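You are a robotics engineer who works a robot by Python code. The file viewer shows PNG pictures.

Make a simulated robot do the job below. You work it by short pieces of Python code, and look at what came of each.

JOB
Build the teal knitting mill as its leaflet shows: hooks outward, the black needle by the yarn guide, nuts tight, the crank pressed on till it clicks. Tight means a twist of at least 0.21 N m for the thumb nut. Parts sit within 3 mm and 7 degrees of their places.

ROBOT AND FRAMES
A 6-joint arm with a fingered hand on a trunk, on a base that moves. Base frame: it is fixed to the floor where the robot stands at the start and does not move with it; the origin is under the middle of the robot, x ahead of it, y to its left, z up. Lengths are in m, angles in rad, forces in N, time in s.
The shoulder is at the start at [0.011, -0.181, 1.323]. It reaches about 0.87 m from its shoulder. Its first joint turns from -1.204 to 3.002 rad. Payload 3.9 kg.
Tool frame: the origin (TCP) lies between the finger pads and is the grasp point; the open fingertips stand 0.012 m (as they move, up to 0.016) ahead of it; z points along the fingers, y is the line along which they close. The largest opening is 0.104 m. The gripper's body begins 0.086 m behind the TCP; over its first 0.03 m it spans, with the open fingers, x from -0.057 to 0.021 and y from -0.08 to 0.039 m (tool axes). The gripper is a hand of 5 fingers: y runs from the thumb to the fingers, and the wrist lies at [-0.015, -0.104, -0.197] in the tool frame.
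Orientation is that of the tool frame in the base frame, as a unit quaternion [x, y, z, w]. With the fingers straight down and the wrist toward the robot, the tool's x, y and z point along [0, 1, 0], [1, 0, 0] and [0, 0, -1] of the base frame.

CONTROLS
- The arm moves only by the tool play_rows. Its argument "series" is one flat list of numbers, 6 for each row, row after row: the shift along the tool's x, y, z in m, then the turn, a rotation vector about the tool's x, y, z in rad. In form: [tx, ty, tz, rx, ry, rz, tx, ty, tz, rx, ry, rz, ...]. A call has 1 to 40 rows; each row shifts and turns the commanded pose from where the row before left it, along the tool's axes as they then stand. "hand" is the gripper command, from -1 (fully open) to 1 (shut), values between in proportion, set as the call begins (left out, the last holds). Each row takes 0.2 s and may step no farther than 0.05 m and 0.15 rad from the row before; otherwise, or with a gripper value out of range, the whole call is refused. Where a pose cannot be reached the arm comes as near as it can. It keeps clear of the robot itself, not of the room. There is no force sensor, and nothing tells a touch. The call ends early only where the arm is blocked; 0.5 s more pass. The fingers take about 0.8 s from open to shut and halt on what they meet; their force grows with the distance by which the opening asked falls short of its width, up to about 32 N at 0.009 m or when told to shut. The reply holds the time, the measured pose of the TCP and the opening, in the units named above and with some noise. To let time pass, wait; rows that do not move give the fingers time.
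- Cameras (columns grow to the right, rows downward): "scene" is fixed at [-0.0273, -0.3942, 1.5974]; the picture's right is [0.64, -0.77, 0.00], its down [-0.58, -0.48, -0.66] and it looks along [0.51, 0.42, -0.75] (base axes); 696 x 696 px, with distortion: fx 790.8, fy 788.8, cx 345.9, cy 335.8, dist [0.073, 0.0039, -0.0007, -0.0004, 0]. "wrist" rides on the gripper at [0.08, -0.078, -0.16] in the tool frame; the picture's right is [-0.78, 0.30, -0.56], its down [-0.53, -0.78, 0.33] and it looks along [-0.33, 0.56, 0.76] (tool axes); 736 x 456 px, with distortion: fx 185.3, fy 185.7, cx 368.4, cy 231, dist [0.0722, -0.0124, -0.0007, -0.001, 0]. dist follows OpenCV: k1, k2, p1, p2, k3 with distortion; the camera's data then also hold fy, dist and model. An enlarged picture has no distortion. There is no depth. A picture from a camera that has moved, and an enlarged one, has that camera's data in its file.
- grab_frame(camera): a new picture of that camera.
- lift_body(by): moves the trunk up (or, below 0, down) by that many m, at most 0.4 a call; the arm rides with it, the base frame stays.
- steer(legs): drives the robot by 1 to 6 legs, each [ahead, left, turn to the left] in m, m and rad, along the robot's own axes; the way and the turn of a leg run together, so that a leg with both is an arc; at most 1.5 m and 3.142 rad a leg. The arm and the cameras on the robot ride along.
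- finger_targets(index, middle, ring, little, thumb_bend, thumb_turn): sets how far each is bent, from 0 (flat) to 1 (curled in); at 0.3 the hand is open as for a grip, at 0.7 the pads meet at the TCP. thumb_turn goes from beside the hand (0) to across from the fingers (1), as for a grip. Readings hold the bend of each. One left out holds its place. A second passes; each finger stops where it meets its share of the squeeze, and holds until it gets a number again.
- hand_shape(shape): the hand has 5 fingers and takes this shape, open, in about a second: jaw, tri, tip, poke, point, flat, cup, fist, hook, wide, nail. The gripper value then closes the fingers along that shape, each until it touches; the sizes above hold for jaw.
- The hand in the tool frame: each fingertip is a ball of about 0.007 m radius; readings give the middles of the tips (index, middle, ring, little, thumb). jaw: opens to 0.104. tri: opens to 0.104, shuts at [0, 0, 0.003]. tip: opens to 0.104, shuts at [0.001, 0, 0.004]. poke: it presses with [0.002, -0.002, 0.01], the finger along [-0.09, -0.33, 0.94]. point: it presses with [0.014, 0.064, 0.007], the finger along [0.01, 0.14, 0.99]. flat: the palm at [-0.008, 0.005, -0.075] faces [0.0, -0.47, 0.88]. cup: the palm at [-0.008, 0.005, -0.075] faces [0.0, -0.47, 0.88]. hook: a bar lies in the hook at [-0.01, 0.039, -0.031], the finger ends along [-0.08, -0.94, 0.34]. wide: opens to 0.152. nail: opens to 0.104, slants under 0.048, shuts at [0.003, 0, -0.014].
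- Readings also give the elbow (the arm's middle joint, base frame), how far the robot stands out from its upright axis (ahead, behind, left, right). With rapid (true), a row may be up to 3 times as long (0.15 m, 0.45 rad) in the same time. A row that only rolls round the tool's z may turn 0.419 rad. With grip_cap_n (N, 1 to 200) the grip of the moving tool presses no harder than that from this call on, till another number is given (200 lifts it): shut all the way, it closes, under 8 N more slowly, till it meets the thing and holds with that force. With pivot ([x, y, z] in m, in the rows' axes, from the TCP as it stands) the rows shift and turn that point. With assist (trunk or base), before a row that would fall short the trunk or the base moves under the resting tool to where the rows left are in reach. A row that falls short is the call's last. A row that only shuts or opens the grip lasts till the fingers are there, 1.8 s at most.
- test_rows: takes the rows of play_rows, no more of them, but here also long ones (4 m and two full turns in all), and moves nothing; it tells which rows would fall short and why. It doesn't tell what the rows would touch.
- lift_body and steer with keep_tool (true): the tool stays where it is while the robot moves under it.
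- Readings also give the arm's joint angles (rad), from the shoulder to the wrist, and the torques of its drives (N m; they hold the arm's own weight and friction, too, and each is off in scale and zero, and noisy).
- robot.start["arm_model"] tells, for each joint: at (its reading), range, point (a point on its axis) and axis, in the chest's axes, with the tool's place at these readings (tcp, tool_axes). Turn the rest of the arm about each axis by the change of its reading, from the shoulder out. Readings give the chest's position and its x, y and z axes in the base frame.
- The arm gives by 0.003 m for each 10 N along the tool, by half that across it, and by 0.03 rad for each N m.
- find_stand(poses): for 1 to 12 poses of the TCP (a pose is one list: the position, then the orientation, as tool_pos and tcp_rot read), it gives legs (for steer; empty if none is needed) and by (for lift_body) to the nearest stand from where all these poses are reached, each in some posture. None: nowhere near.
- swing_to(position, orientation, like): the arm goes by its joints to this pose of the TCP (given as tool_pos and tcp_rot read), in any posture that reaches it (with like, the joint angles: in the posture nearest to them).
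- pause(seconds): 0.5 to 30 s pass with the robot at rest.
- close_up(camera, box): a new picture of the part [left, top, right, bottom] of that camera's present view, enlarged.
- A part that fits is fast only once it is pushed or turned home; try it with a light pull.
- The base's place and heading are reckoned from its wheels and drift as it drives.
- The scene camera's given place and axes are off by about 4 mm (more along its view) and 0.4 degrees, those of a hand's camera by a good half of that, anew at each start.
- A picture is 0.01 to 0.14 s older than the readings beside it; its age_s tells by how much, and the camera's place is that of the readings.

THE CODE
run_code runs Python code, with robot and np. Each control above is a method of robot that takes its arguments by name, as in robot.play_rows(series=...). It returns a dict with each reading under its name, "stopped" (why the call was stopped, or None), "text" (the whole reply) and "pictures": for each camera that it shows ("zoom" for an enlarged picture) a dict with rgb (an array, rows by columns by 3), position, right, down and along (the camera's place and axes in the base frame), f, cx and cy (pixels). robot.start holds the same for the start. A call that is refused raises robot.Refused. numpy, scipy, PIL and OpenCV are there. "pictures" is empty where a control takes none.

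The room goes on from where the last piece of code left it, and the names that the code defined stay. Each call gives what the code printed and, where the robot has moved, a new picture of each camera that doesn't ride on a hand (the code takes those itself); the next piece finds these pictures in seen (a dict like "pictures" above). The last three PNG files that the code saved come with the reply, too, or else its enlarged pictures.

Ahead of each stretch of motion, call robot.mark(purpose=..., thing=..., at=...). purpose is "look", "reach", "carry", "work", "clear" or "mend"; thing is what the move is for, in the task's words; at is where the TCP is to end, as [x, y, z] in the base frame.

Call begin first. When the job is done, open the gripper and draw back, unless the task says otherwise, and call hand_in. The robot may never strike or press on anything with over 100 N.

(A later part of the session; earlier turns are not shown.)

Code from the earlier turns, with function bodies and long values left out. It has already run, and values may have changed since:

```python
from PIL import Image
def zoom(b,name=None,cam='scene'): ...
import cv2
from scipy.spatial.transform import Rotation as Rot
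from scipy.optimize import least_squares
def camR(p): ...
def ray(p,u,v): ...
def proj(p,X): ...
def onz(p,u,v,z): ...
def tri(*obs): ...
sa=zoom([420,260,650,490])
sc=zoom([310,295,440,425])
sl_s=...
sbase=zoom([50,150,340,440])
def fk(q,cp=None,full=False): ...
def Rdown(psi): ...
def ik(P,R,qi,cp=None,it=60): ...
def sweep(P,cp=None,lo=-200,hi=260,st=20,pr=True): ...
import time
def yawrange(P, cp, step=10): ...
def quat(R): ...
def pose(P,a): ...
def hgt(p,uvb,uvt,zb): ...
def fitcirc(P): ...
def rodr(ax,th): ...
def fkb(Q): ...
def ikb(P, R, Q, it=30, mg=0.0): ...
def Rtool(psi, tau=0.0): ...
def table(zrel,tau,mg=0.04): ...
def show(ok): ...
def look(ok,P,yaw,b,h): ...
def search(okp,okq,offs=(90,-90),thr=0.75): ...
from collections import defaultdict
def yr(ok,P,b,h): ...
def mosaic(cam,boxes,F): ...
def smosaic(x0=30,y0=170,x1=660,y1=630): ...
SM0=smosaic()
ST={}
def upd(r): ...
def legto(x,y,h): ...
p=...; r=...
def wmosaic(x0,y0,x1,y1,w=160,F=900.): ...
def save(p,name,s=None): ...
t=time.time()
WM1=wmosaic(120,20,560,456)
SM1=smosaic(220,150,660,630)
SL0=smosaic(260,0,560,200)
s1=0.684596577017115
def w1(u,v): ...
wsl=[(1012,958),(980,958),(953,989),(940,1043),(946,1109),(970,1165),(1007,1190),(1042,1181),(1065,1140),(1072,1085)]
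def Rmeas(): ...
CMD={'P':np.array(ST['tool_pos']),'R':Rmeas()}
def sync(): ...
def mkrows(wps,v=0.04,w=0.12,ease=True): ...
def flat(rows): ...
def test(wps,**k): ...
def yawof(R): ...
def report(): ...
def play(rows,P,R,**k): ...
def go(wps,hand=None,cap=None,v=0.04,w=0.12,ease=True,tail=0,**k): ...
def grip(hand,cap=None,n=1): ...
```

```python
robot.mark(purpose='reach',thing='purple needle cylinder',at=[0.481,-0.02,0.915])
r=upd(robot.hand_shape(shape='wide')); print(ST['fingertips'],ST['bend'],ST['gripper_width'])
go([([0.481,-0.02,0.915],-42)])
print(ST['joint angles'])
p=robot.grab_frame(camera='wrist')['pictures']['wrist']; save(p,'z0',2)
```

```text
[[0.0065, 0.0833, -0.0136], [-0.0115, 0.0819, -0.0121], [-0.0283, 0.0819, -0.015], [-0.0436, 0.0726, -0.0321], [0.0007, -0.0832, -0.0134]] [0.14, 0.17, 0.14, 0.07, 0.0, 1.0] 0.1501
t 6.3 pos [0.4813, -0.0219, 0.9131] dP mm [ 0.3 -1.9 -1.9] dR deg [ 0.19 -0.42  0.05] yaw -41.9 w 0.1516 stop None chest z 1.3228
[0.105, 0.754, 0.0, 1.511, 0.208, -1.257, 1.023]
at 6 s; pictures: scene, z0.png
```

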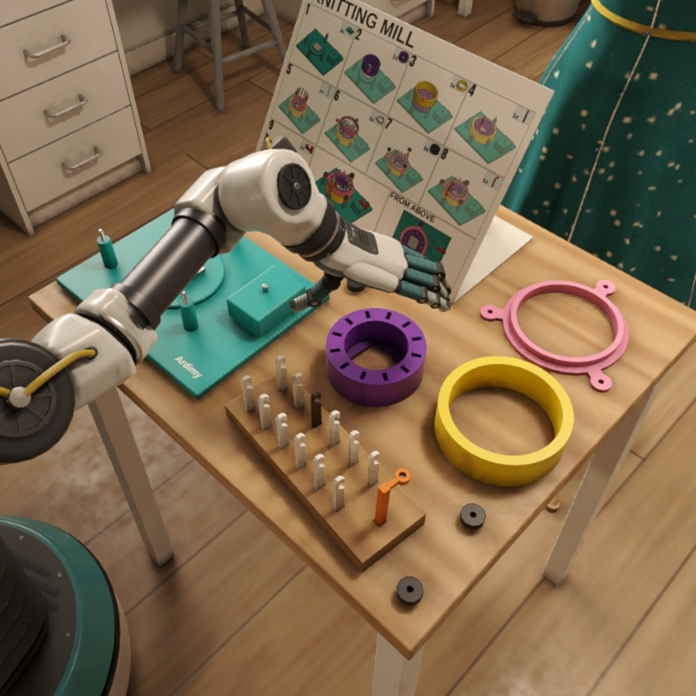

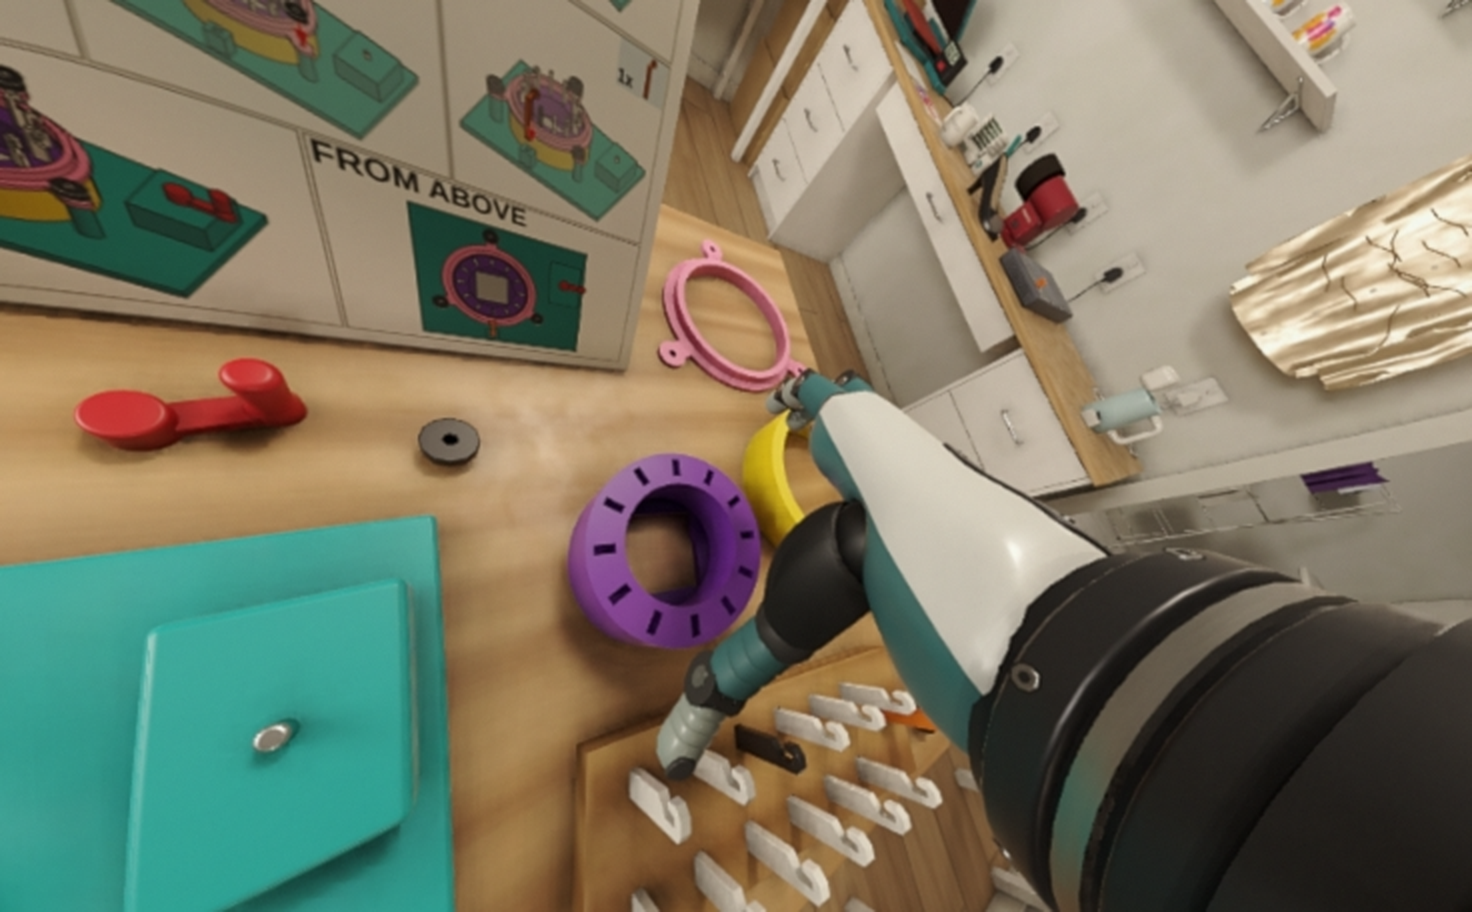

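```python
WM2=wmosaic(30,20,470,456); WM2['st']=dict(ST)
print(save(WM2,'z0'))
ZH=zoom([280,230,460,340],'z1')
```

```text
0.6986027944111777
at 6 s; pictures: z0.png, z1.png
```

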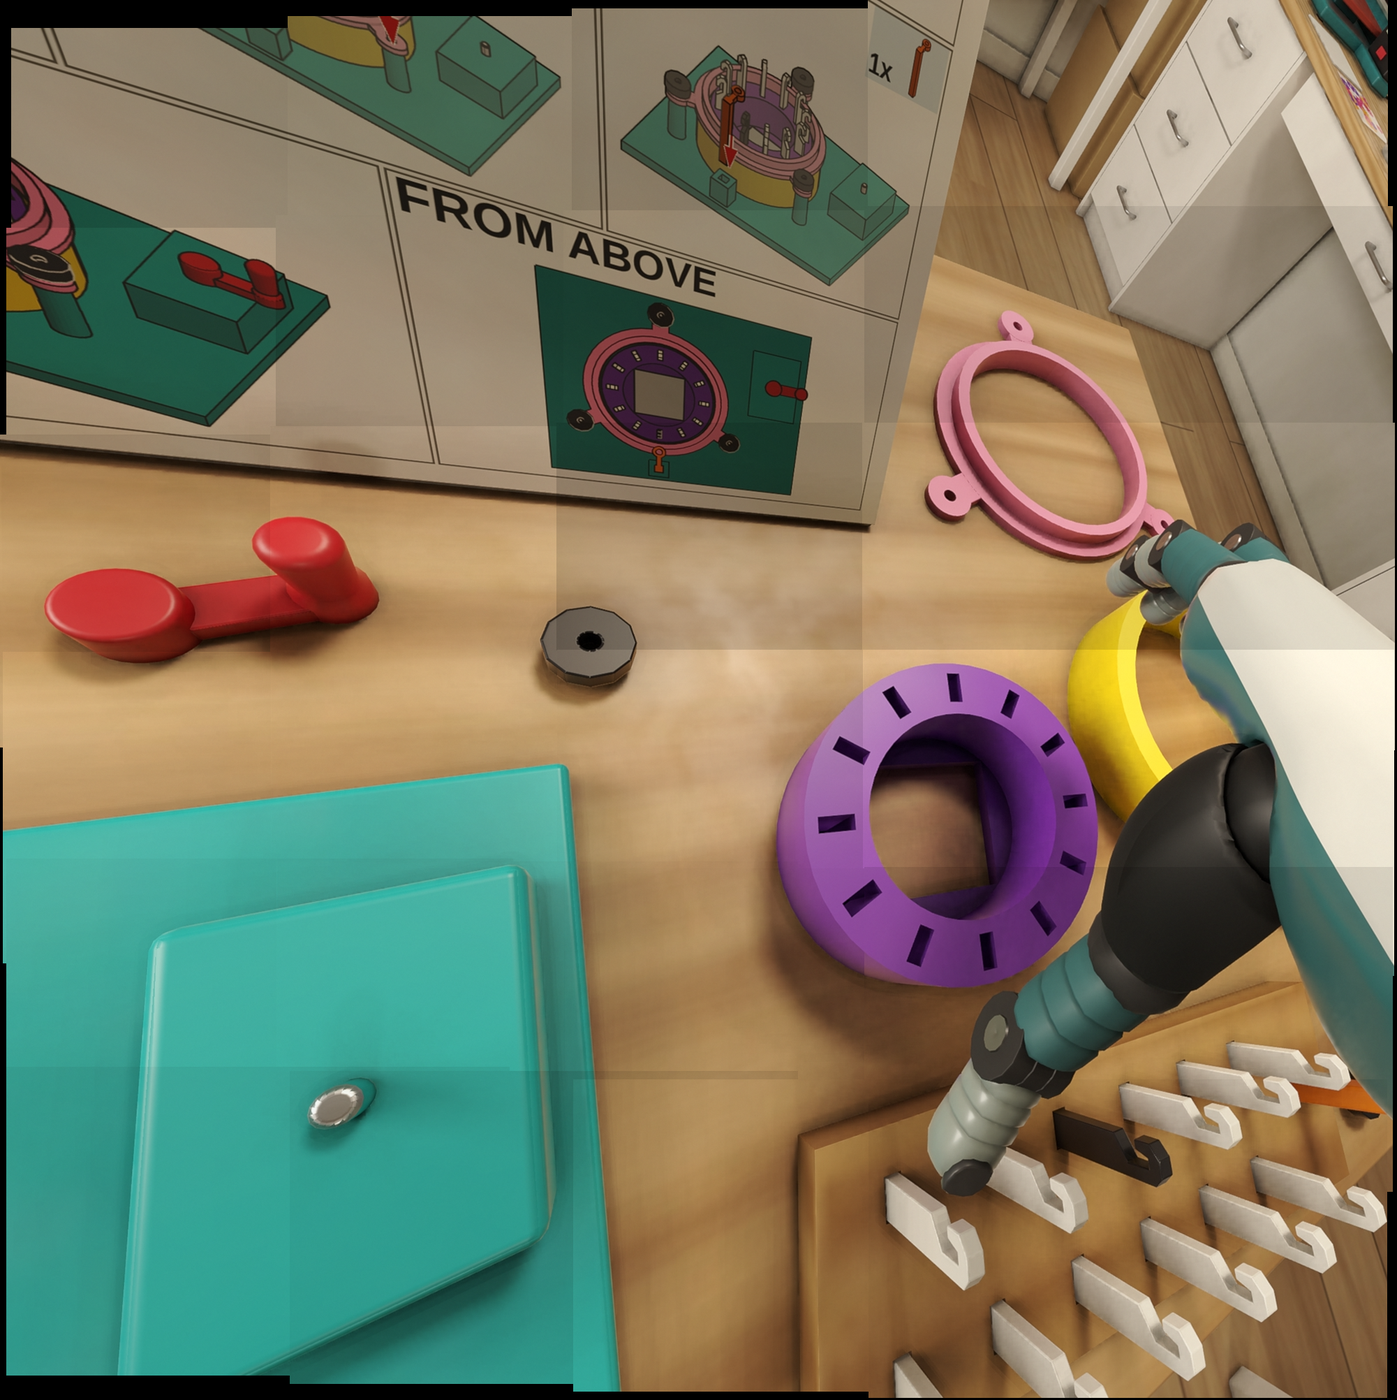

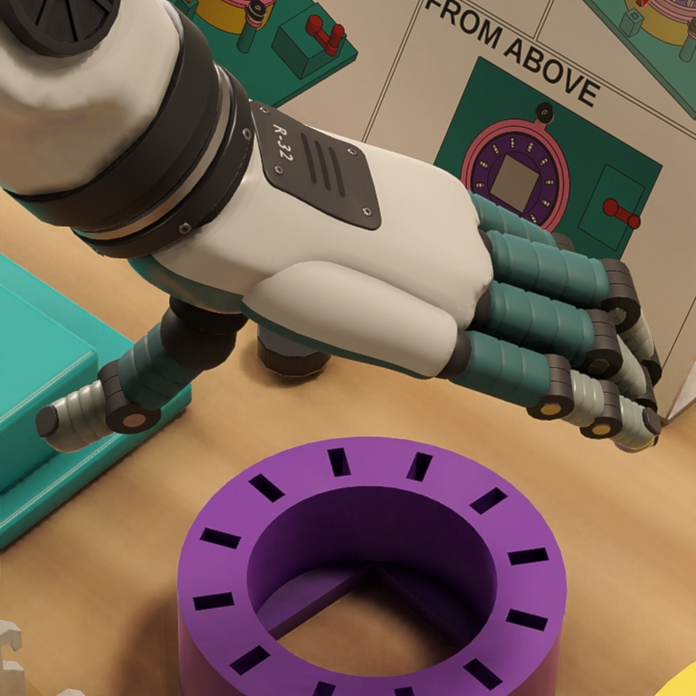

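```python
CAL={'s':np.zeros(6),'w':np.zeros(6)}
def kind(p): return 's' if abs(p['position'][2]-1.5974)<1e-3 and abs(p['position'][0]+0.0273)<1e-3 else 'w'
def orth(R):
    u,_,vt=np.linalg.svd(R); return u@vt
def cor(p,cal=None,d=None):
    if p.get('cor'): return p
    cal=cal or CAL; k=kind(p); c=cal[k]; R=orth(camR(p)).T; o=np.array(p['position'],float)
    o=o+R@c[:3]; R=R@Rot.from_rotvec(c[3:]).as_matrix()
    d=p.get('d') if d is None else d
    if d is not None: o=o+d[:3]; R=Rot.from_rotvec(d[3:]).as_matrix()@R
    q=dict(p); q.update(position=o,right=R[:,0],down=R[:,1],along=R[:,2],cor=True); return q
def ortho(p,O,ex=(0,-1,0),ey=(-1,0,0),half=0.02,res=0.0002):
    p=cor(p); hx,hy=(half,half) if np.isscalar(half) else half
    nx,ny=int(round(hx/res)),int(round(hy/res)); gx,gy=np.meshgrid(np.arange(-nx,nx+1)*res,np.arange(-ny,ny+1)*res)
    X=np.array(O)+gx.reshape(-1,1)*np.array(ex)+gy.reshape(-1,1)*np.array(ey); uv=proj(p,X).astype(np.float32)
    return cv2.remap(p['rgb'],uv[:,0].reshape(gx.shape),uv[:,1].reshape(gx.shape),cv2.INTER_CUBIC)
def gray(im,hp=8):
    g=np.log(im.astype(np.float32).mean(2)+10); g=cv2.GaussianBlur(g,(0,0),1.0); return g-cv2.GaussianBlur(g,(0,0),hp)
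def match(pa,pb,O,ex=(0,-1,0),ey=(-1,0,0),half=0.01,srch=0.01,res=0.0002):
    a=ortho(pa,O,ex,ey,half,res); b=ortho(pb,O,ex,ey,half+srch,res)
    if (a.sum(2)==0).mean()>0.01: return None,0
    c=cv2.matchTemplate(gray(b),gray(a),cv2.TM_CCOEFF_NORMED); j,i=np.unravel_index(c.argmax(),c.shape)
    if i in(0,c.shape[1]-1) or j in (0,c.shape[0]-1): return None,0
    di=0.5*(c[j,i-1]-c[j,i+1])/(c[j,i-1]-2*c[j,i]+c[j,i+1]); dj=0.5*(c[j-1,i]-c[j+1,i])/(c[j-1,i]-2*c[j,i]+c[j+1,i])
    X=np.array(O)+np.array(ex)*(i+di-(c.shape[1]-1)/2)*res+np.array(ey)*(j+dj-(c.shape[0]-1)/2)*res
    return proj(cor(pb),X),float(c[j,i])
def blob(p,X,half=0.009,res=0.0001,frac=0.6):
    im=ortho(p,X,half=half,res=res).astype(np.float32); g=im.max(2); bg=np.percentile(g,65); m=(g<frac*bg).astype(np.uint8)
    n,lab,st,ce=cv2.connectedComponentsWithStats(m); c=(g.shape[0]-1)/2
    ks=[k for k in range(1,n) if st[k,4]*res*res>8e-6]
    if not ks: return None
    k=min(ks,key=lambda k:np.linalg.norm(ce[k]-c)); ys_,xs_=np.nonzero(lab==k); 
    Y=np.array(X)+np.array([-(ce[k][1]-c),-(ce[k][0]-c),0])*res
    return proj(cor(p),Y),st[k,4]*res*res*1e6,Y
s2=0.6986027944111777
def w2(u,v): return (WM2,(u+.5)/s2-.5,(v+.5)/s2-.5)
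def cv_(p,q,u,v): return proj(q,onz(p,u,v,0.83))
OBS=defaultdict(dict) # name -> view -> uv
VW={'S':SM0,'S1':SM1,'SL':SL0,'W1':WM1,'W2':WM2}
w2sl=[(851,750),(897,702),(954,687),(1010,704),(1053,744),(1075,801),(1073,863),(1043,918),(989,951),(920,946),(862,898),(836,824)]
best=min(range(12),key=lambda off:np.mean([tri((sc,*sl_s[(off+i)%12]),w2(*w2sl[i]))[1][0] for i in range(12)])); print(best)
for i in range(12):
    k=(best+i)%12; b=blob(WM2,onz(*w2(*w2sl[i]),0.86)); OBS['sl%d'%k]['W2']=b[0]
    b2=blob(SM0,onz(sc,*sl_s[k],0.86)); OBS['sl%d'%k]['S']=b2[0]; print(k,b[1],b2[1],b[2]-b2[2])
for i in range(10):
    k=(1-i)%12; b=blob(WM1,onz(*w1(*wsl[i]),0.86)); OBS['sl%d'%k]['W1']=b[0]; print(k,b[1],end='; ')
for nm,a,b in [('stud1',(122,192),(117,583)),('stud2',(422,135),(679,566)),('stud3',(320,341),(564,1008)),
   ('sqA',(237,287),(360,735)),('sqB',(309,239),(478,653)),('sqC',(370,285),(568,745)),('sqD',(298,333),(464,838)),('sock',(152,361),(171,966))]:
    OBS[nm]['S']=cv_(sbase,SM0,*a); OBS[nm]['W1']=np.array(w1(*b)[1:])
for nm,a,b in [('ear1',(sa,215.5,156),(950,496)),('ear2',(sa,561,81),(1018,326)),('shaft',(sbase,513,325),(334,1108))]:
    OBS[nm]['S']=cv_(a[0],SM0,*a[1:]); OBS[nm]['W2']=np.array(w2(*b)[1:])
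ims=[ortho(v,[0.481,-0.02,0.86],half=0.075,res=0.0003) for v in (SM0,WM1,WM2)]
save(np.hstack(ims),'z0')
```

```text
0
0 60.23000000000001 68.21000000000001 [ 0.0028 -0.0055  0.    ]
1 60.31000000000001 67.99000000000001 [ 0.0019 -0.0044  0.    ]
2 59.51000000000001 68.35000000000001 [ 0.0019 -0.0031 -0.    ]
3 59.53000000000001 68.64 [ 0.0025 -0.002  -0.    ]
4 59.91000000000001 68.48 [ 0.0035 -0.0013  0.    ]
5 53.27000000000001 68.69000000000001 [ 0.005  -0.0005 -0.    ]
6 51.56000000000001 68.45 [ 0.0062 -0.0012  0.    ]
7 49.17000000000001 67.78 [ 0.0064 -0.0023  0.    ]
8 51.61 68.19000000000001 [ 0.0067 -0.0036  0.    ]
9 55.66 68.82000000000001 [ 0.0062 -0.005   0.    ]
10 60.93000000000001 68.76 [ 0.0051 -0.0059  0.    ]
11 61.10000000000001 68.82000000000001 [ 0.0039 -0.0061  0.    ]
1 59.089999999999996; 0 60.06; 11 60.74000000000001; 10 62.080000000000005; 9 60.88000000000001; 8 61.22000000000001; 7 60.64000000000001; 6 60.480000000000004; 5 59.99; 4 61.440000000000005;
at 6 s; pictures: z0.png
```

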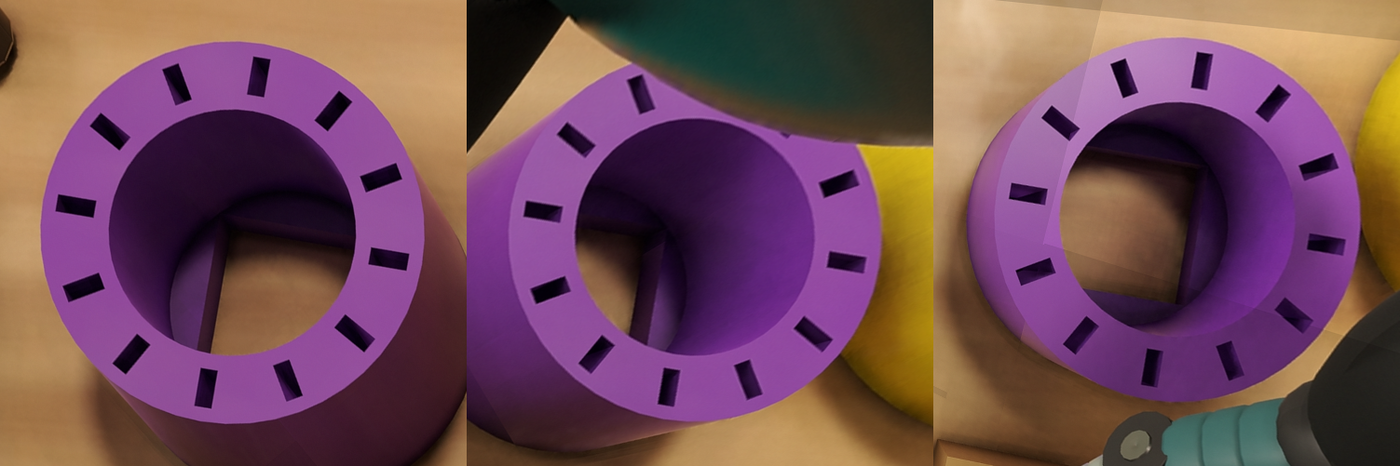

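```python
from scipy.sparse import lil_matrix
SIG=defaultdict(lambda:1.0)
for n in OBS:
    if not n.startswith('sl'): SIG[n]=2.5
for k in (5,6,7,8,9): SIG['sl%d'%k]=1.5
PTS3={}
def triw(n,views):
    return tri(*[(views[v],*uv) for v,uv in OBS[n].items()])[0]
def BA(pn=0.0004,rn=0.0012,verbose=True,extra=None):
    names=[n for n in OBS if len(OBS[n])>=2]; wv=[v for v in VW if kind(VW[v])=='w' and any(v in OBS[n] for n in names)]
    byv={v:[i for i,n in enumerate(names) if v in OBS[n]] for v in VW}
    uvs={v:np.array([OBS[names[i]][v] for i in byv[v]]) for v in VW}
    sg=np.array([SIG[n] for n in names])
    def unpack(x):
        cal={'s':x[:6],'w':x[6:12]}; vs={}
        for v in VW: vs[v]=cor(VW[v],cal,x[12+6*wv.index(v):18+6*wv.index(v)] if v in wv else None)
        return cal,vs
    def pts(vs):
        A=np.zeros((len(names),3,3));b=np.zeros((len(names),3))
        X=None
        for it in range(2):
            A[:]=0;b[:]=0
            for v in VW:
                if not byv[v]: continue
                p=vs[v]; d=np.c_[(uvs[v][:,0]-p['cx'])/p['f'],(uvs[v][:,1]-p['cy'])/p['f'],np.ones(len(uvs[v]))]@camR(p); d/=np.linalg.norm(d,axis=1)[:,None]
                M=np.eye(3)-d[:,:,None]*d[:,None,:]
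                if X is not None: M=M*((p['f']/np.linalg.norm(X[byv[v]]-p['position'],axis=1))**2)[:,None,None]*1e-7
                A[byv[v]]+=M; b[byv[v]]+=M@p['position']
            X=np.linalg.solve(A,b[...,None])[...,0]
        return X
    def res(x,full=False):
        cal,vs=unpack(x); X=pts(vs); out=[];det={}
        for v in VW:
            if not byv[v]: continue
            e=(np.atleast_2d(proj(vs[v],X[byv[v]]))-uvs[v]); det[v]=e; out.append((e/sg[byv[v]][:,None]).ravel())
        if full: return X,det
        o=np.concatenate(out); o=np.sign(o)*np.sqrt(2*4*(np.sqrt(1+o*o/4)-1))
        Rs=orth(camR(SM0)).T
        pr=[o,(Rs@x[:3])/[0.015,0.015,0.006],(Rs@x[3:6])/[0.006,0.006,0.02],x[6:9]/0.0022,x[9:12]/0.0035]+[x[12+6*i:18+6*i]/np.r_[[pn]*3,[rn]*3] for i in range(len(wv))]
        if extra: pr.append(extra(dict(zip(names,X)),vs))
        return np.concatenate(pr)
    x0=np.r_[CAL['s'],CAL['w'],np.concatenate([VW[v].get('d',np.zeros(6)) for v in wv])]
    s=least_squares(res,x0,x_scale=0.002)
    CAL['s'],CAL['w']=s.x[:6].copy(),s.x[6:12].copy()
    for i,v in enumerate(wv): VW[v]['d']=s.x[12+6*i:18+6*i].copy()
    X,det=res(s.x,True); PTS3.update(dict(zip(names,X)))
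    cov=np.linalg.inv(s.jac.T@s.jac); sd=np.sqrt(np.diag(cov))
    if verbose:
        Rs=orth(camR(SM0)).T
        print('scene',Rs@s.x[:3]*1e3,np.degrees(Rs@s.x[3:6]),'\nwrist',s.x[6:9]*1e3,np.degrees(s.x[9:12]),'sd',sd[6:9]*1e3,np.degrees(sd[9:12]))
        for v in det: print(v,len(det[v]),'rms %.2f'%np.sqrt((det[v]**2).mean()),'max',names[byv[v][np.abs(det[v]).max(1).argmax()]],np.abs(det[v]).max().round(1), (VW[v]['d']*1e3).round(1) if v in wv else '')
    return det,names,byv
def flatc(X,vs):
    z=np.array([X['sl%d'%k][2] for k in range(12)]); z2=np.array([X[n][2] for n in('stud1','stud2','stud3')]); z3=np.array([X['sq'+n][2] for n in 'ABCD'])
    return np.r_[(z-z.mean())/0.0002,(z2-z2.mean())/0.0005,(z3-z3.mean())/0.0005,(X['ear1'][2]-X['ear2'][2])/0.001]
_=BA(extra=flatc)
for n in PTS3: print(n,PTS3[n])
```

```text
scene [-1.6043 -7.2233  0.2102] [-0.5125  0.0411 -0.2136] 
wrist [0.6228 0.0602 0.456 ] [ 0.195  -0.0748  0.1394] sd [1.6343 1.5997 1.7919] [0.1419 0.1316 0.1585]
S 23 rms 0.43 max sqA 1.2 
W1 18 rms 0.79 max sqA 2.2 [ 0.   0.  -0.1  0.9  0.1  0.1]
W2 15 rms 0.68 max shaft 2.4 [-0.  -0.   0.1 -0.5  0.1 -0. ]
sl0 [0.5198 0.0088 0.8471]
sl1 [ 0.5352 -0.013   0.8471]
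sl2 [ 0.5377 -0.0396  0.8471]
sl3 [ 0.5265 -0.0638  0.8472]
sl4 [ 0.5048 -0.0792  0.8473]
sl5 [ 0.4784 -0.0815  0.8469]
sl6 [ 0.4542 -0.0703  0.847 ]
sl7 [ 0.4386 -0.0486  0.8471]
sl8 [ 0.4361 -0.022   0.8471]
sl9 [0.4472 0.0021 0.8471]
sl10 [0.4689 0.0175 0.8471]
sl11 [0.4955 0.02   0.8471]
stud1 [0.3874 0.363  0.8782]
stud2 [0.5315 0.2693 0.8778]
stud3 [0.3785 0.1914 0.8784]
sqA [0.4075 0.3026 0.8265]
sqB [0.4608 0.3001 0.8273]
sqC [0.4585 0.2461 0.8253]
sqD [0.4048 0.2487 0.826 ]
sock [0.3303 0.2803 0.8422]
ear1 [ 0.659  -0.0935  0.8071]
ear2 [ 0.8014 -0.1907  0.8072]
shaft [0.4643 0.1355 0.86  ]
at 6 s; pictures: none, as the robot has not moved
```

```python
ss1=0.4294478527607362
def s1p(u,v): return (cor(SM1),(u+.5)/ss1-.5,(v+.5)/ss1-.5)
def cw(t): return (cor(t[0]),t[1],t[2])
L=[tri(s1p(*a),cw(w2(*b)))[0] for a,b in [((517,190),(660,314)),((454,239),(579,419)),((595,224),(811,337)),((545,338),(790,494)),((325,195),(209,425)),((618,193),(830,285)),((475,109),(470,175))]]
L=np.array(L); Lc=L.mean(0); nrm=np.linalg.svd(L-Lc)[2][2]; nrm*=-np.sign(nrm[0]); print(Lc,nrm,(L-Lc)@nrm)
def leafaxes(n):
    ex=np.cross([0,0,1.],n); ex/=np.linalg.norm(ex); return ex,np.cross(ex,n)
Lex,Ley=leafaxes(nrm); print(Lex,Ley)
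def addleaf(vnames,srch=0.008,thr=0.7):
    cnt=defaultdict(int)
    for n,(ref,O) in LEAF.items():
        for v in vnames:
            uv0=proj(cor(VW[v]),O); H,Wd=VW[v]['rgb'].shape[:2]
            if not(0<uv0[0]<Wd and 0<uv0[1]<H) or (O-VW[v]['position'])@VW[v]['along']<0.03: continue
            uv,c=match(VW[ref],VW[v],O,Lex,Ley,half=0.009,srch=srch,res=0.0003)
            if uv is not None and c>thr: OBS[n][ref]=proj(cor(VW[ref]),O); OBS[n][v]=uv; cnt[v]+=1
            elif v in OBS[n]: del OBS[n][v]
    print(dict(cnt))
LEAF={}
for ref in ('SL','S'):
    im=ortho(VW[ref],Lc+Ley*-0.07+Lex*-0.08,Lex,Ley,half=(0.26,0.17),res=0.0005); g=im.mean(2).astype(np.uint8)
    cs=cv2.goodFeaturesToTrack(g,70,0.05,45,blockSize=15)[:,0]
    for u,v in cs:
        O=Lc+Ley*-0.07+Lex*-0.08+Lex*(u-(g.shape[1]-1)/2)*0.0005+Ley*(v-(g.shape[0]-1)/2)*0.0005
        if O[2]>0.83 and all(np.linalg.norm(O-o)>0.02 for _,o in LEAF.values()): LEAF['L%d'%len(LEAF)]=(ref,O)
addleaf(['W1','W2'])
_=BA(extra=flatc)
Lp=np.array([PTS3[n] for n in LEAF if n in PTS3]); c=Lp.mean(0); n2=np.linalg.svd(Lp-c)[2][2]; print(n2,np.std((Lp-c)@n2),np.abs((Lp-c)@n2).max())
```

```text
[0.6763 0.0499 0.8552] [-0.8431  0.0867  0.5307] [ 0.0018 -0.0006  0.0014 -0.0023  0.002   0.0014 -0.0037]
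[-0.1023 -0.9948  0.    ] [-0.5279  0.0543 -0.8476]
{'W2': 16, 'W1': 37}
scene [ -2.5171 -10.314   -0.8073] [-0.3895 -0.015  -0.1709] 
wrist [ 0.8934 -0.3942  0.6688] [ 0.147  -0.1637  0.1281] sd [1.6174 1.5398 1.7803] [0.123  0.0978 0.1509]
S 28 rms 0.40 max shaft 1.6 
SL 47 rms 0.74 max L7 6.9 
W1 55 rms 2.28 max L7 20.5 [ 0.   0.  -0.2  0.6  0.6  0.1]
W2 31 rms 0.65 max shaft 3.6 [-0.  -0.   0.2 -0.6 -0.2 -0. ]
[-0.8568  0.0659  0.5114] 0.0019135610488925764 0.012774775500981436
at 6 s; pictures: none, as the robot has not moved
```

```python
def refit_leaf():
    global Lex,Ley,Lc,nrm
    Lp=np.array([PTS3[n] for n in LEAF if n in PTS3 and len(OBS[n])>=2]); m=np.ones(len(Lp),bool)
    for it in range(4):
        Lc=Lp[m].mean(0); nrm=np.linalg.svd(Lp[m]-Lc)[2][2]; nrm*=-np.sign(nrm[0]); d=(Lp-Lc)@nrm; m=np.abs(d)<max(0.0008,2*np.std(d[m]))
    Lex,Ley=leafaxes(nrm)
    for n,(ref,O) in LEAF.items():
        uv=OBS[n][ref] if ref in OBS[n] else proj(cor(VW[ref]),O); o,dd_=ray(cor(VW[ref]),*uv); LEAF[n]=(ref,o+dd_*((Lc-o)@nrm)/(dd_@nrm))
    print('plane',nrm,np.std(d[m]),m.sum(),len(m))
def dropout(det,names,byv,thr=3):
    for v in det:
        for i,e in zip(byv[v],det[v]):
            n=names[i]
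            if n.startswith('L') and np.abs(e).max()>thr and v in OBS[n] and kind(VW[v])=='w': del OBS[n][v]
def flat2(X,vs):
    Lp=np.array([X[n] for n in X if n.startswith('L')]); c=Lp.mean(0); n=np.linalg.svd(Lp-c,full_matrices=False)[2][2]; n*=-np.sign(n[0]); d=(Lp-c)@n/0.0004
    return np.r_[flatc(X,vs),np.sign(d)*np.sqrt(8*(np.sqrt(1+d*d/4)-1))]
for it in range(2):
    refit_leaf(); addleaf(['W1','W2'],srch=0.002,thr=0.75)
    for i,uv in enumerate([(310,505),(330,520),(350,538)]):
        O=onz(cor(sbase),*uv,0.812); u,c=match(SM0,WM1,O,half=0.008,srch=0.004)
        if c>0.7: OBS['txt%d'%i]={'S':proj(cor(SM0),O),'W1':u}
    dropout(*BA(extra=flat2,verbose=False)); _=BA(extra=flat2)
for n in PTS3:
    if not n.startswith('L'): print(n,PTS3[n])
```

```text
plane [-0.863   0.0652  0.5009] 9.819109038577219e-05 51 52
{'W2': 16, 'W1': 48}
scene [-1.9098 -9.8692 -0.6242] [-0.3939  0.0107 -0.1843] 
wrist [ 0.7467 -0.5342  0.6567] [ 0.147  -0.1365  0.1211] sd [1.6081 1.5313 1.7746] [0.1218 0.0934 0.1506]
S 31 rms 0.38 max shaft 1.6 
SL 58 rms 0.04 max L42 0.1 
W1 69 rms 0.42 max sock 2.1 [ 0.   0.  -0.3  0.4  0.4  0.2]
W2 31 rms 0.64 max shaft 3.5 [-0.  -0.   0.3 -0.3 -0.3 -0.1]
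plane [-0.8627  0.0663  0.5013] 6.0315887642165785e-05 63 63
{'W2': 16, 'W1': 48}
scene [-1.8839 -9.8965 -0.6093] [-0.3932  0.0122 -0.183 ] 
wrist [ 0.744  -0.5358  0.6581] [ 0.1468 -0.1356  0.1207] sd [1.6081 1.5313 1.7746] [0.1218 0.0934 0.1506]
S 31 rms 0.38 max shaft 1.6 
SL 58 rms 0.04 max L27 0.2 
W1 69 rms 0.42 max sock 2.1 [ 0.   0.  -0.3  0.4  0.4  0.2]
W2 31 rms 0.64 max shaft 3.5 [-0.  -0.   0.3 -0.3 -0.3 -0.1]
sl0 [0.5204 0.0086 0.8464]
sl1 [ 0.5358 -0.0133  0.8464]
sl2 [ 0.5383 -0.0399  0.8464]
sl3 [ 0.5271 -0.0642  0.8465]
sl4 [ 0.5053 -0.0797  0.8466]
sl5 [ 0.4789 -0.082   0.8463]
sl6 [ 0.4546 -0.0708  0.8463]
sl7 [ 0.439  -0.0491  0.8465]
sl8 [ 0.4365 -0.0224  0.8464]
sl9 [0.4476 0.0018 0.8464]
sl10 [0.4694 0.0172 0.8464]
sl11 [0.496  0.0197 0.8464]
stud1 [0.3876 0.3631 0.8782]
stud2 [0.5321 0.2696 0.8773]
stud3 [0.3789 0.1914 0.8779]
sqA [0.4077 0.3028 0.8263]
sqB [0.4611 0.3002 0.8271]
sqC [0.4589 0.2463 0.8249]
sqD [0.4051 0.2488 0.8257]
sock [0.3305 0.2805 0.8418]
ear1 [ 0.6598 -0.0938  0.8064]
ear2 [ 0.8022 -0.1911  0.8065]
shaft [0.4648 0.1356 0.8594]
txt0 [0.329  0.1587 0.8147]
txt1 [0.3288 0.143  0.8148]
txt2 [0.3271 0.1262 0.8148]
at 6 s; pictures: none, as the robot has not moved
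```

```python
from PIL import ImageDraw
def orthog(p,O,half,res,step=0.01,gain=1.0,gam=1.0,marks=()):
    im=ortho(p,O,half=half,res=res); im=(255*np.clip(im/255.*gain,0,1)**gam).astype(np.uint8); I=Image.fromarray(im); d=ImageDraw.Draw(I); cu,cv=(im.shape[1]-1)/2,(im.shape[0]-1)/2
    hx,hy=(half,half) if np.isscalar(half) else half
    for x in np.arange(np.ceil((O[0]-hy)/step),(O[0]+hy)/step)*step:
        v=cv-(x-O[0])/res; d.text((2,v-5),'%.3f'%x,fill=(255,255,0))
        for y in np.arange(np.ceil((O[1]-hx)/step),(O[1]+hx)/step)*step:
            u=cu-(y-O[1])/res; d.line([u-2,v,u+2,v],fill=(255,255,0)); d.line([u,v-2,u,v+2],fill=(255,255,0))
    for y in np.arange(np.ceil((O[1]-hx)/step),(O[1]+hx)/step)*step: d.text((cu-(y-O[1])/res-14,2),'%.3f'%y,fill=(255,255,0))
    for m in marks:
        m=np.atleast_2d(m); pts=[(cu-(q[1]-O[1])/res,cv-(q[0]-O[0])/res) for q in m]
        if len(pts)>1: d.line(pts,fill=(255,0,0))
        else: u,v=pts[0]; d.ellipse([u-3,v-3,u+3,v+3],outline=(255,0,0))
    return np.array(I)
def edgefit(p,Xs,Ns,half=0.002,res=0.00005,sign=0,chan=None):
    # subpixel offsets of the strongest edge along normals Ns at points Xs
    p=cor(p); s=np.arange(-half,half+res/2,res); X=Xs[:,None]+s[None,:,None]*Ns[:,None]
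    uv=proj(p,X.reshape(-1,3)).astype(np.float32).reshape(len(Xs),len(s),2)
    im=cv2.remap(p['rgb'].astype(np.float32),uv[...,0],uv[...,1],cv2.INTER_LINEAR)
    from scipy.ndimage import gaussian_filter1d
    if chan is not None: im=(im@np.array(chan,np.float32))[...,None]
    g=gaussian_filter1d(im,0.00015/res,axis=1,order=1,mode='nearest'); m=np.linalg.norm(g,axis=2) if sign==0 else sign*g.sum(2)
    k=m.argmax(1); return s[k],m.max(1)
def circ(c,r,z,n=120,a0=0,a1=360):
    a=np.radians(np.linspace(a0,a1,n,endpoint=False)); N=np.c_[np.cos(a),np.sin(a),0*a]; return np.r_[c[:2],z]+r*N,N
def fitc(p,c,r,z,half=0.002,a0=0,a1=360,**k):
    for it in range(2):
        X,N=circ(np.array(c),r,z,180,a0,a1); o,m=edgefit(p,X,N,half,**k); P=X+N*o[:,None]
        f=lambda x:np.linalg.norm(P[:,:2]-x[:2],axis=1)-x[2]
        s=least_squares(f,[c[0],c[1],r],loss='cauchy',f_scale=0.0002); c,r=s.x[:2],s.x[2]; half=min(half,0.001)
    return c,round(r,5),round(np.median(np.abs(s.fun))*1e3,3)
PC=np.mean([PTS3['sl%d'%k] for k in range(12)],0); print(PC)
print('purple outer',fitc(SM0,PC,0.0624,PC[2]),'inner',fitc(SM0,PC,0.040,PC[2]))
for z in (0.818,0.820,0.822): print('disc',z,fitc(SM0,[0.433,0.2746],0.066,z,0.004),fitc(WM1,[0.433,0.2746],0.066,z,0.004))
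save(np.hstack([orthog(v,[0.433,0.2746,0.826],0.035,0.0001) for v in (SM0,WM1)]),'z0')
save(np.hstack([orthog(v,[PC[0],PC[1],0.809],0.035,0.0001,gam=0.5) for v in (SM0,WM2)]),'z1')
```

```text
[ 0.4874 -0.0312  0.8464]
purple outer (array([ 0.4873, -0.0312]), np.float64(0.06246), np.float64(0.051)) inner (array([ 0.4874, -0.0312]), np.float64(0.0402), np.float64(0.05))
disc 0.818 (array([0.4337, 0.2768]), np.float64(0.06302), np.float64(0.057)) (array([0.4334, 0.2757]), np.float64(0.06406), np.float64(0.137))
disc 0.82 (array([0.4325, 0.275 ]), np.float64(0.06286), np.float64(0.057)) (array([0.4329, 0.2755]), np.float64(0.0636), np.float64(0.148))
disc 0.822 (array([0.4315, 0.2733]), np.float64(0.0628), np.float64(0.112)) (array([0.4324, 0.2754]), np.float64(0.06312), np.float64(0.129))
at 6 s; pictures: z0.png, z1.png
```

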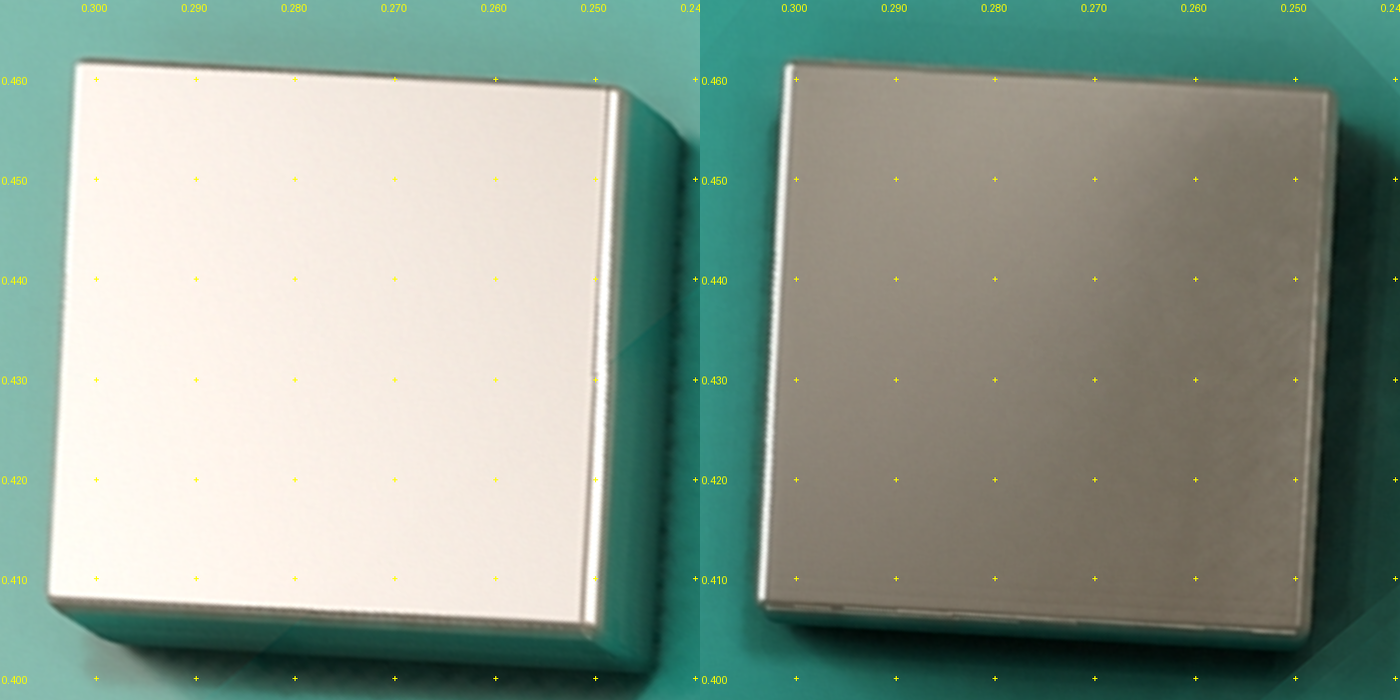

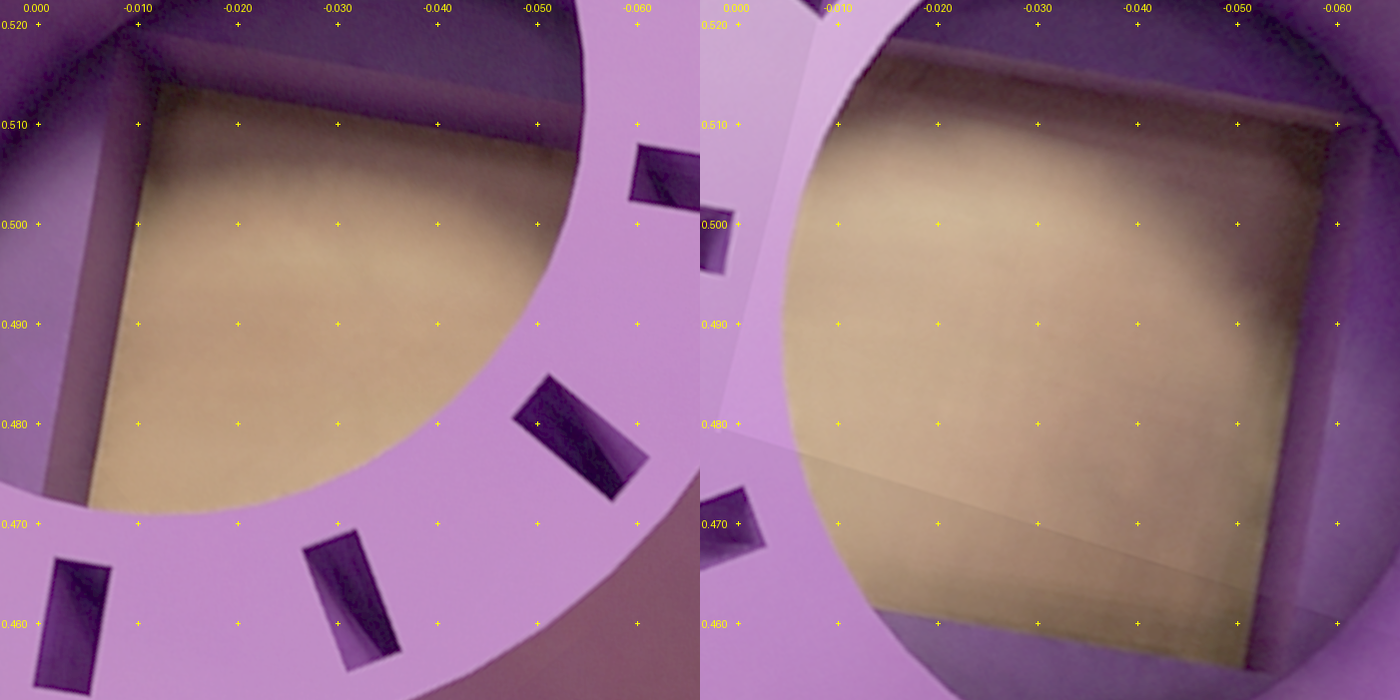

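```python
def toolof(X,st=None):
    st=st or ST; return Rot.from_quat(st['tcp_rot']).as_matrix().T@(np.array(X)-st['tool_pos'])
for nm,a,b in [('thumb tip',(58,430),(962,1150)),('ip',(132,405),(1022,1048)),('mcp',(200,335),(1150,935))]:
    X,e=tri((cor(ZH),*a),cw(w2(*b))); print(nm,toolof(X),e)
print(ST['fingertips'],ST['bend'])
print('yellow',[ (z,fitc(SM1,onz(*s1p(735,668),z),0.079,z,0.004),fitc(SM1,onz(*s1p(735,668),z),0.066,z,0.004)) for z in (0.842,)])
print('yellow h',hgt(cor(SM1),s1p(740,865)[1:],s1p(748,810)[1:],0.802), hgt(cor(SM1),s1p(712,608)[1:],s1p(716,551)[1:],0.802))
print('purple h',hgt(cor(SM1),s1p(402,661)[1:],s1p(401,603)[1:],0.802))
```

```text
thumb tip [-0.0003 -0.0864 -0.0157] [0.00015525423131246833, 0.0001552542313124716]
ip [-0.0018 -0.065  -0.0247] [0.0007206849272342779, 0.0007206849272342368]
mcp [-0.0047 -0.0426 -0.0548] [0.00153928826749683, 0.0015392882674967984]
[[0.006, 0.0817, -0.0134], [-0.011, 0.0826, -0.0135], [-0.0281, 0.0832, -0.0172], [-0.0463, 0.0786, -0.0382], [0.0006, -0.0834, -0.0159]] [0.14, 0.16, 0.13, 0.0, 0.0, 1.0]
yellow [(0.842, (array([ 0.5109, -0.2046]), np.float64(0.0779), np.float64(0.063)), (array([ 0.5109, -0.2046]), np.float64(0.06585), np.float64(0.053)))]
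yellow h (np.float64(0.04366442812620713), np.float64(0.0036113180111026146)) (np.float64(0.04272849087607608), np.float64(0.004503883542486948))
purple h (np.float64(0.04542015013415295), np.float64(0.0020037282700385317))
at 6 s; pictures: none, as the robot has not moved
```

```python
def u2(a): return np.array([np.cos(np.radians(a)),np.sin(np.radians(a)),0])
PSI=-30.
G=PC+0.0513*u2(PSI)
robot.mark(purpose='reach',thing='purple needle cylinder',at=[float(G[0]),float(G[1]),0.832])
r=upd(robot.hand_shape(shape='tri')); print(ST['fingertips'],ST['bend'],ST['gripper_width'])
report()
sync(); 
go([([G[0],G[1],0.868],PSI)],hand=0.05,v=0.025)
print(ST['fingertips'],ST['bend'])
ZH=zoom([300,240,470,410],'z1')
```

```text
[[0.0086, 0.0593, 0.0031], [-0.0082, 0.0596, 0.0036], [-0.0257, -0.0065, -0.0496], [-0.0377, -0.0077, -0.0544], [0.0038, -0.0594, 0.0009]] [0.3, 0.29, 0.92, 0.92, 0.33, 0.96] 0.1041
t 7.2 pos [0.4809, -0.0224, 0.9149] dP mm [-0.1 -2.4 -0.1] dR deg [ 0.14 -0.31  0.16] yaw -41.8 w 0.1041 stop None chest z 1.3228
t 9.0 pos [0.5319, -0.058, 0.8659] dP mm [ 0.1 -1.2 -2.1] dR deg [-0.11  0.2  -0.1 ] yaw -30.1 w 0.0499 stop None chest z 1.3228
[[0.0092, 0.0319, 0.003], [-0.009, 0.0325, 0.0035], [-0.0254, -0.0065, -0.0553], [-0.0371, -0.009, -0.0612], [-0.0002, -0.0333, 0.0026]] [0.51, 0.51, 0.95, 0.96, 0.5, 1.0]
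at 9 s; pictures: scene, z1.png
```

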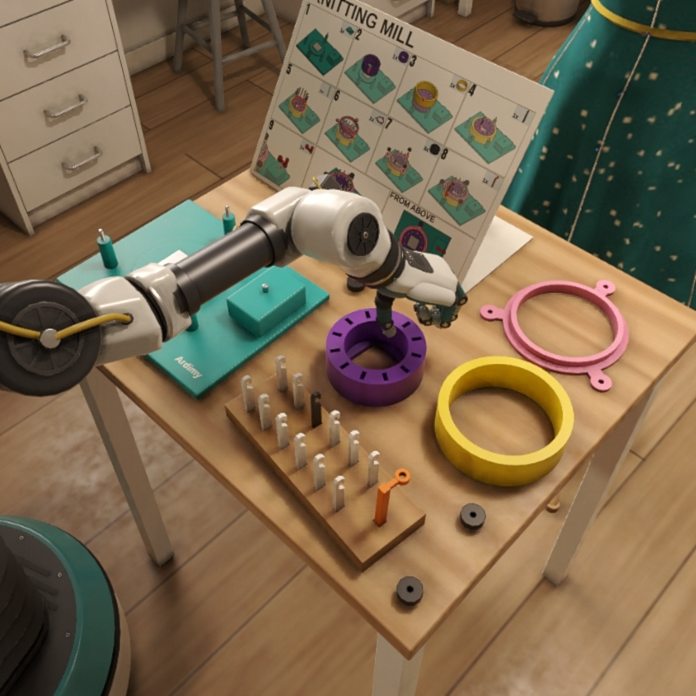

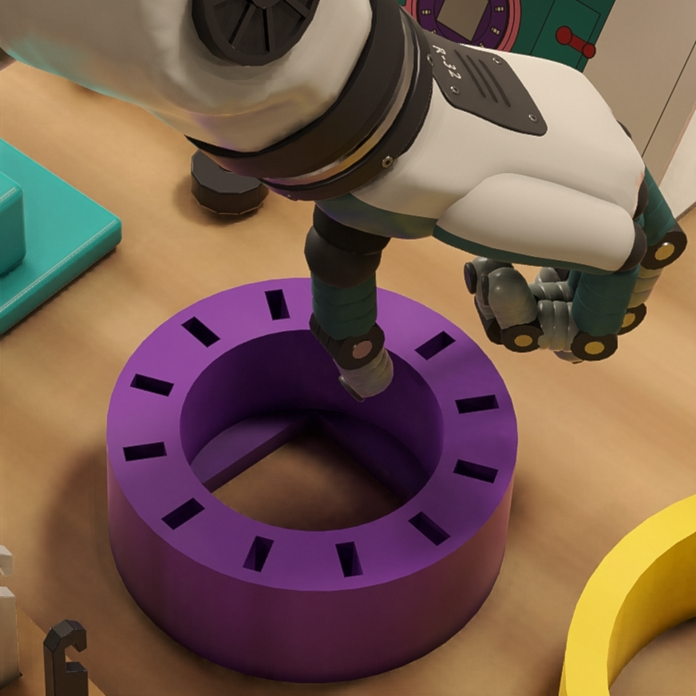

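```python
WM3=wmosaic(100,20,470,400); WM3['st']=dict(ST); VW['W3']=WM3
save(WM3,'z0')
for nm,a in [('ring dip',(523,341)),('pip',(594,348))]:
    o,d=ray(cor(ZH),*a); 
    R=Rmeas(); ot=R.T@(o-ST['tool_pos']); dt=R.T@d
    print(nm,ot+dt*(-0.05-ot[0])/dt[0])
```

```text
ring dip [-0.05   -0.0115 -0.0573]
pip [-0.05    0.0117 -0.0456]
at 9 s; pictures: z0.png
```

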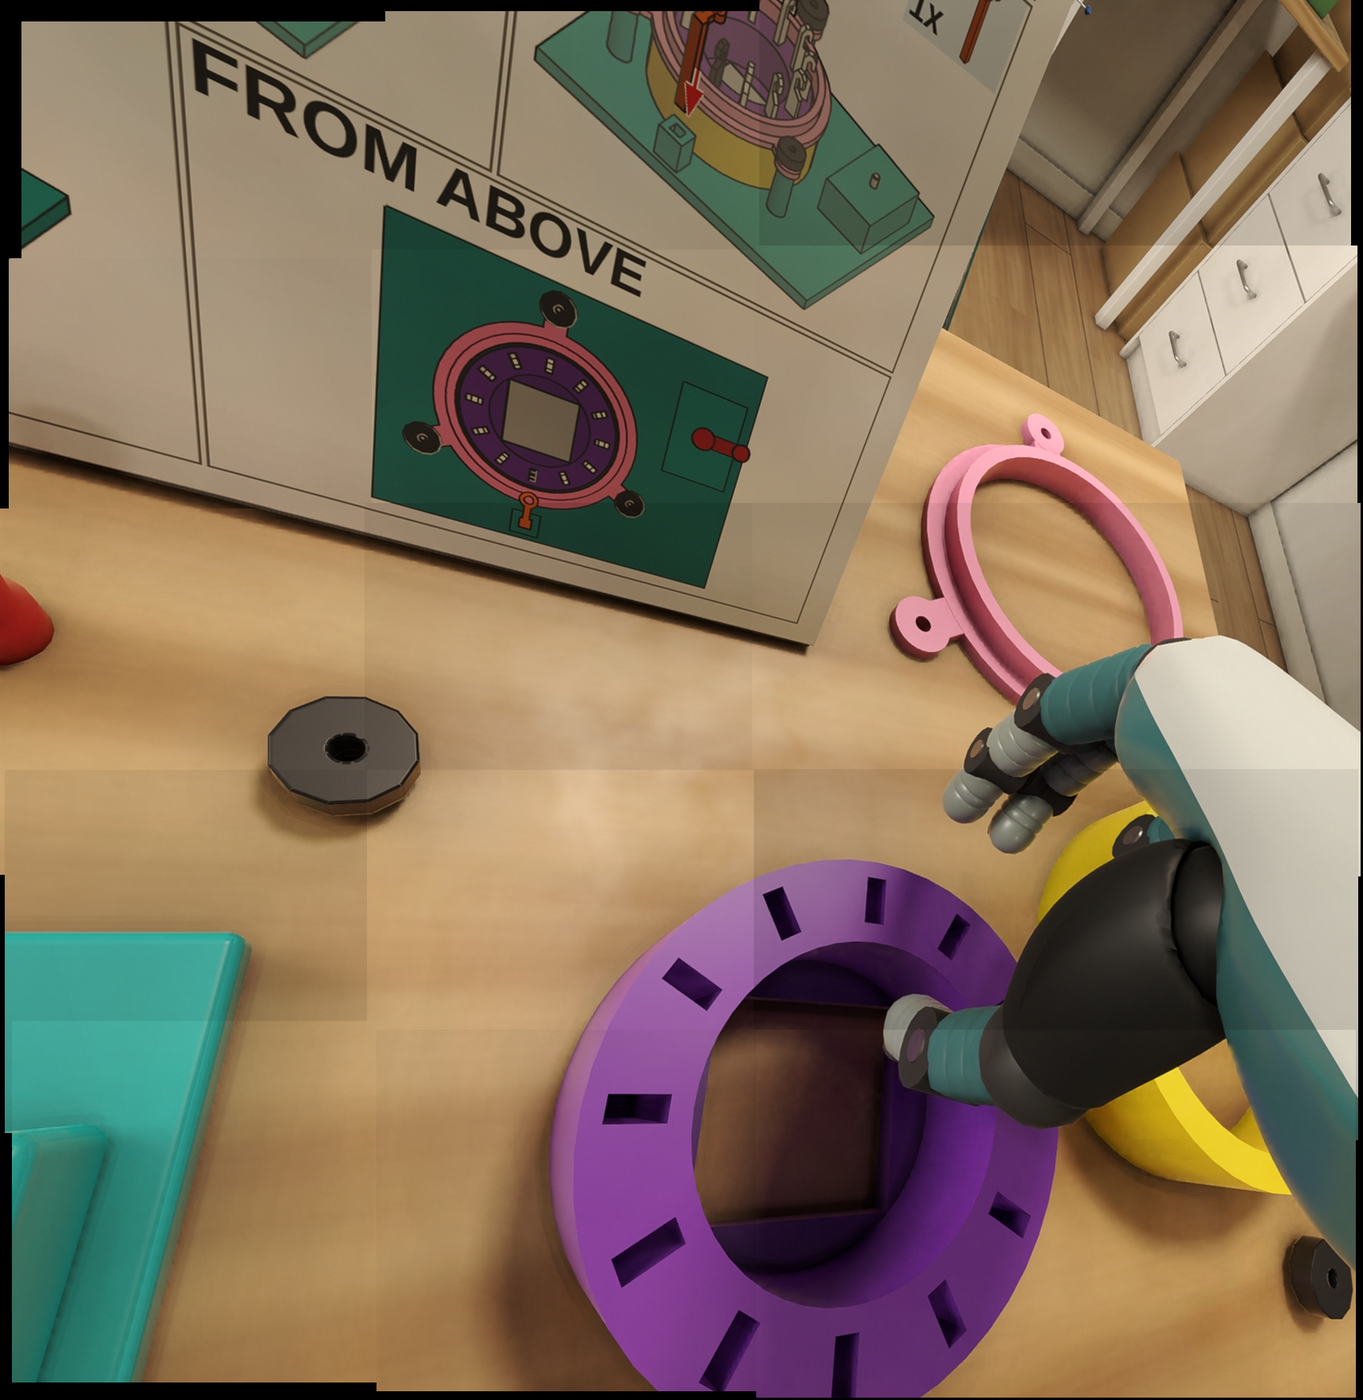

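```python
addleaf(['W3'],srch=0.003,thr=0.75)
for k in (0,1,2,9,10,11,8,7):
    b=blob(WM3,PTS3['sl%d'%k]); print(k,b[1],(b[2]-PTS3['sl%d'%k])*1e3)
    if b[1]>64: OBS['sl%d'%k]['W3']=b[0]
dropout(*BA(extra=flat2,verbose=False)); _=BA(extra=flat2)
PC=np.mean([PTS3['sl%d'%k] for k in range(12)],0); print(PC,np.mean([PTS3['stud%d'%k] for k in (1,2,3)],0))
```

```text
{'W3': 10}
0 70.28 [ 1.0595 -1.3323  0.    ]
1 70.13000000000001 [ 1.0904 -1.3063  0.    ]
2 63.6 [ 1.1907 -1.1469  0.    ]
9 123.67000000000002 [-2.9997  1.004   0.    ]
10 69.16000000000001 [ 0.9866 -1.2184  0.    ]
11 70.71000000000001 [ 1.0394 -1.2437  0.    ]
8 148.49 [-3.4051  0.7029  0.    ]
7 49.82000000000001 [ 0.5902 -0.9566  0.    ]
scene [ -4.32   -11.7976   0.5498] [-0.4217 -0.1366 -0.1496] 
wrist [ 0.2235 -0.4721  0.5675] [ 0.3611 -0.0843  0.151 ] sd [1.4445 1.2313 1.7363] [0.1101 0.0872 0.1367]
S 31 rms 1.27 max sl8 6.6 
SL 58 rms 0.05 max L53 0.2 
W1 69 rms 0.55 max sl8 2.9 [ 0.1  0.  -0.1 -1.3  0.7 -0.2]
W2 31 rms 1.23 max sl9 6.2 [ 0.3 -0.2  0.5 -0.2 -0.5 -1. ]
W3 16 rms 4.96 max sl8 18.2 [-0.4  0.2 -0.5  0.7 -1.7  1.5]
[ 0.4885 -0.0317  0.846 ] [0.4335 0.2751 0.8773]
at 9 s; pictures: none, as the robot has not moved
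```

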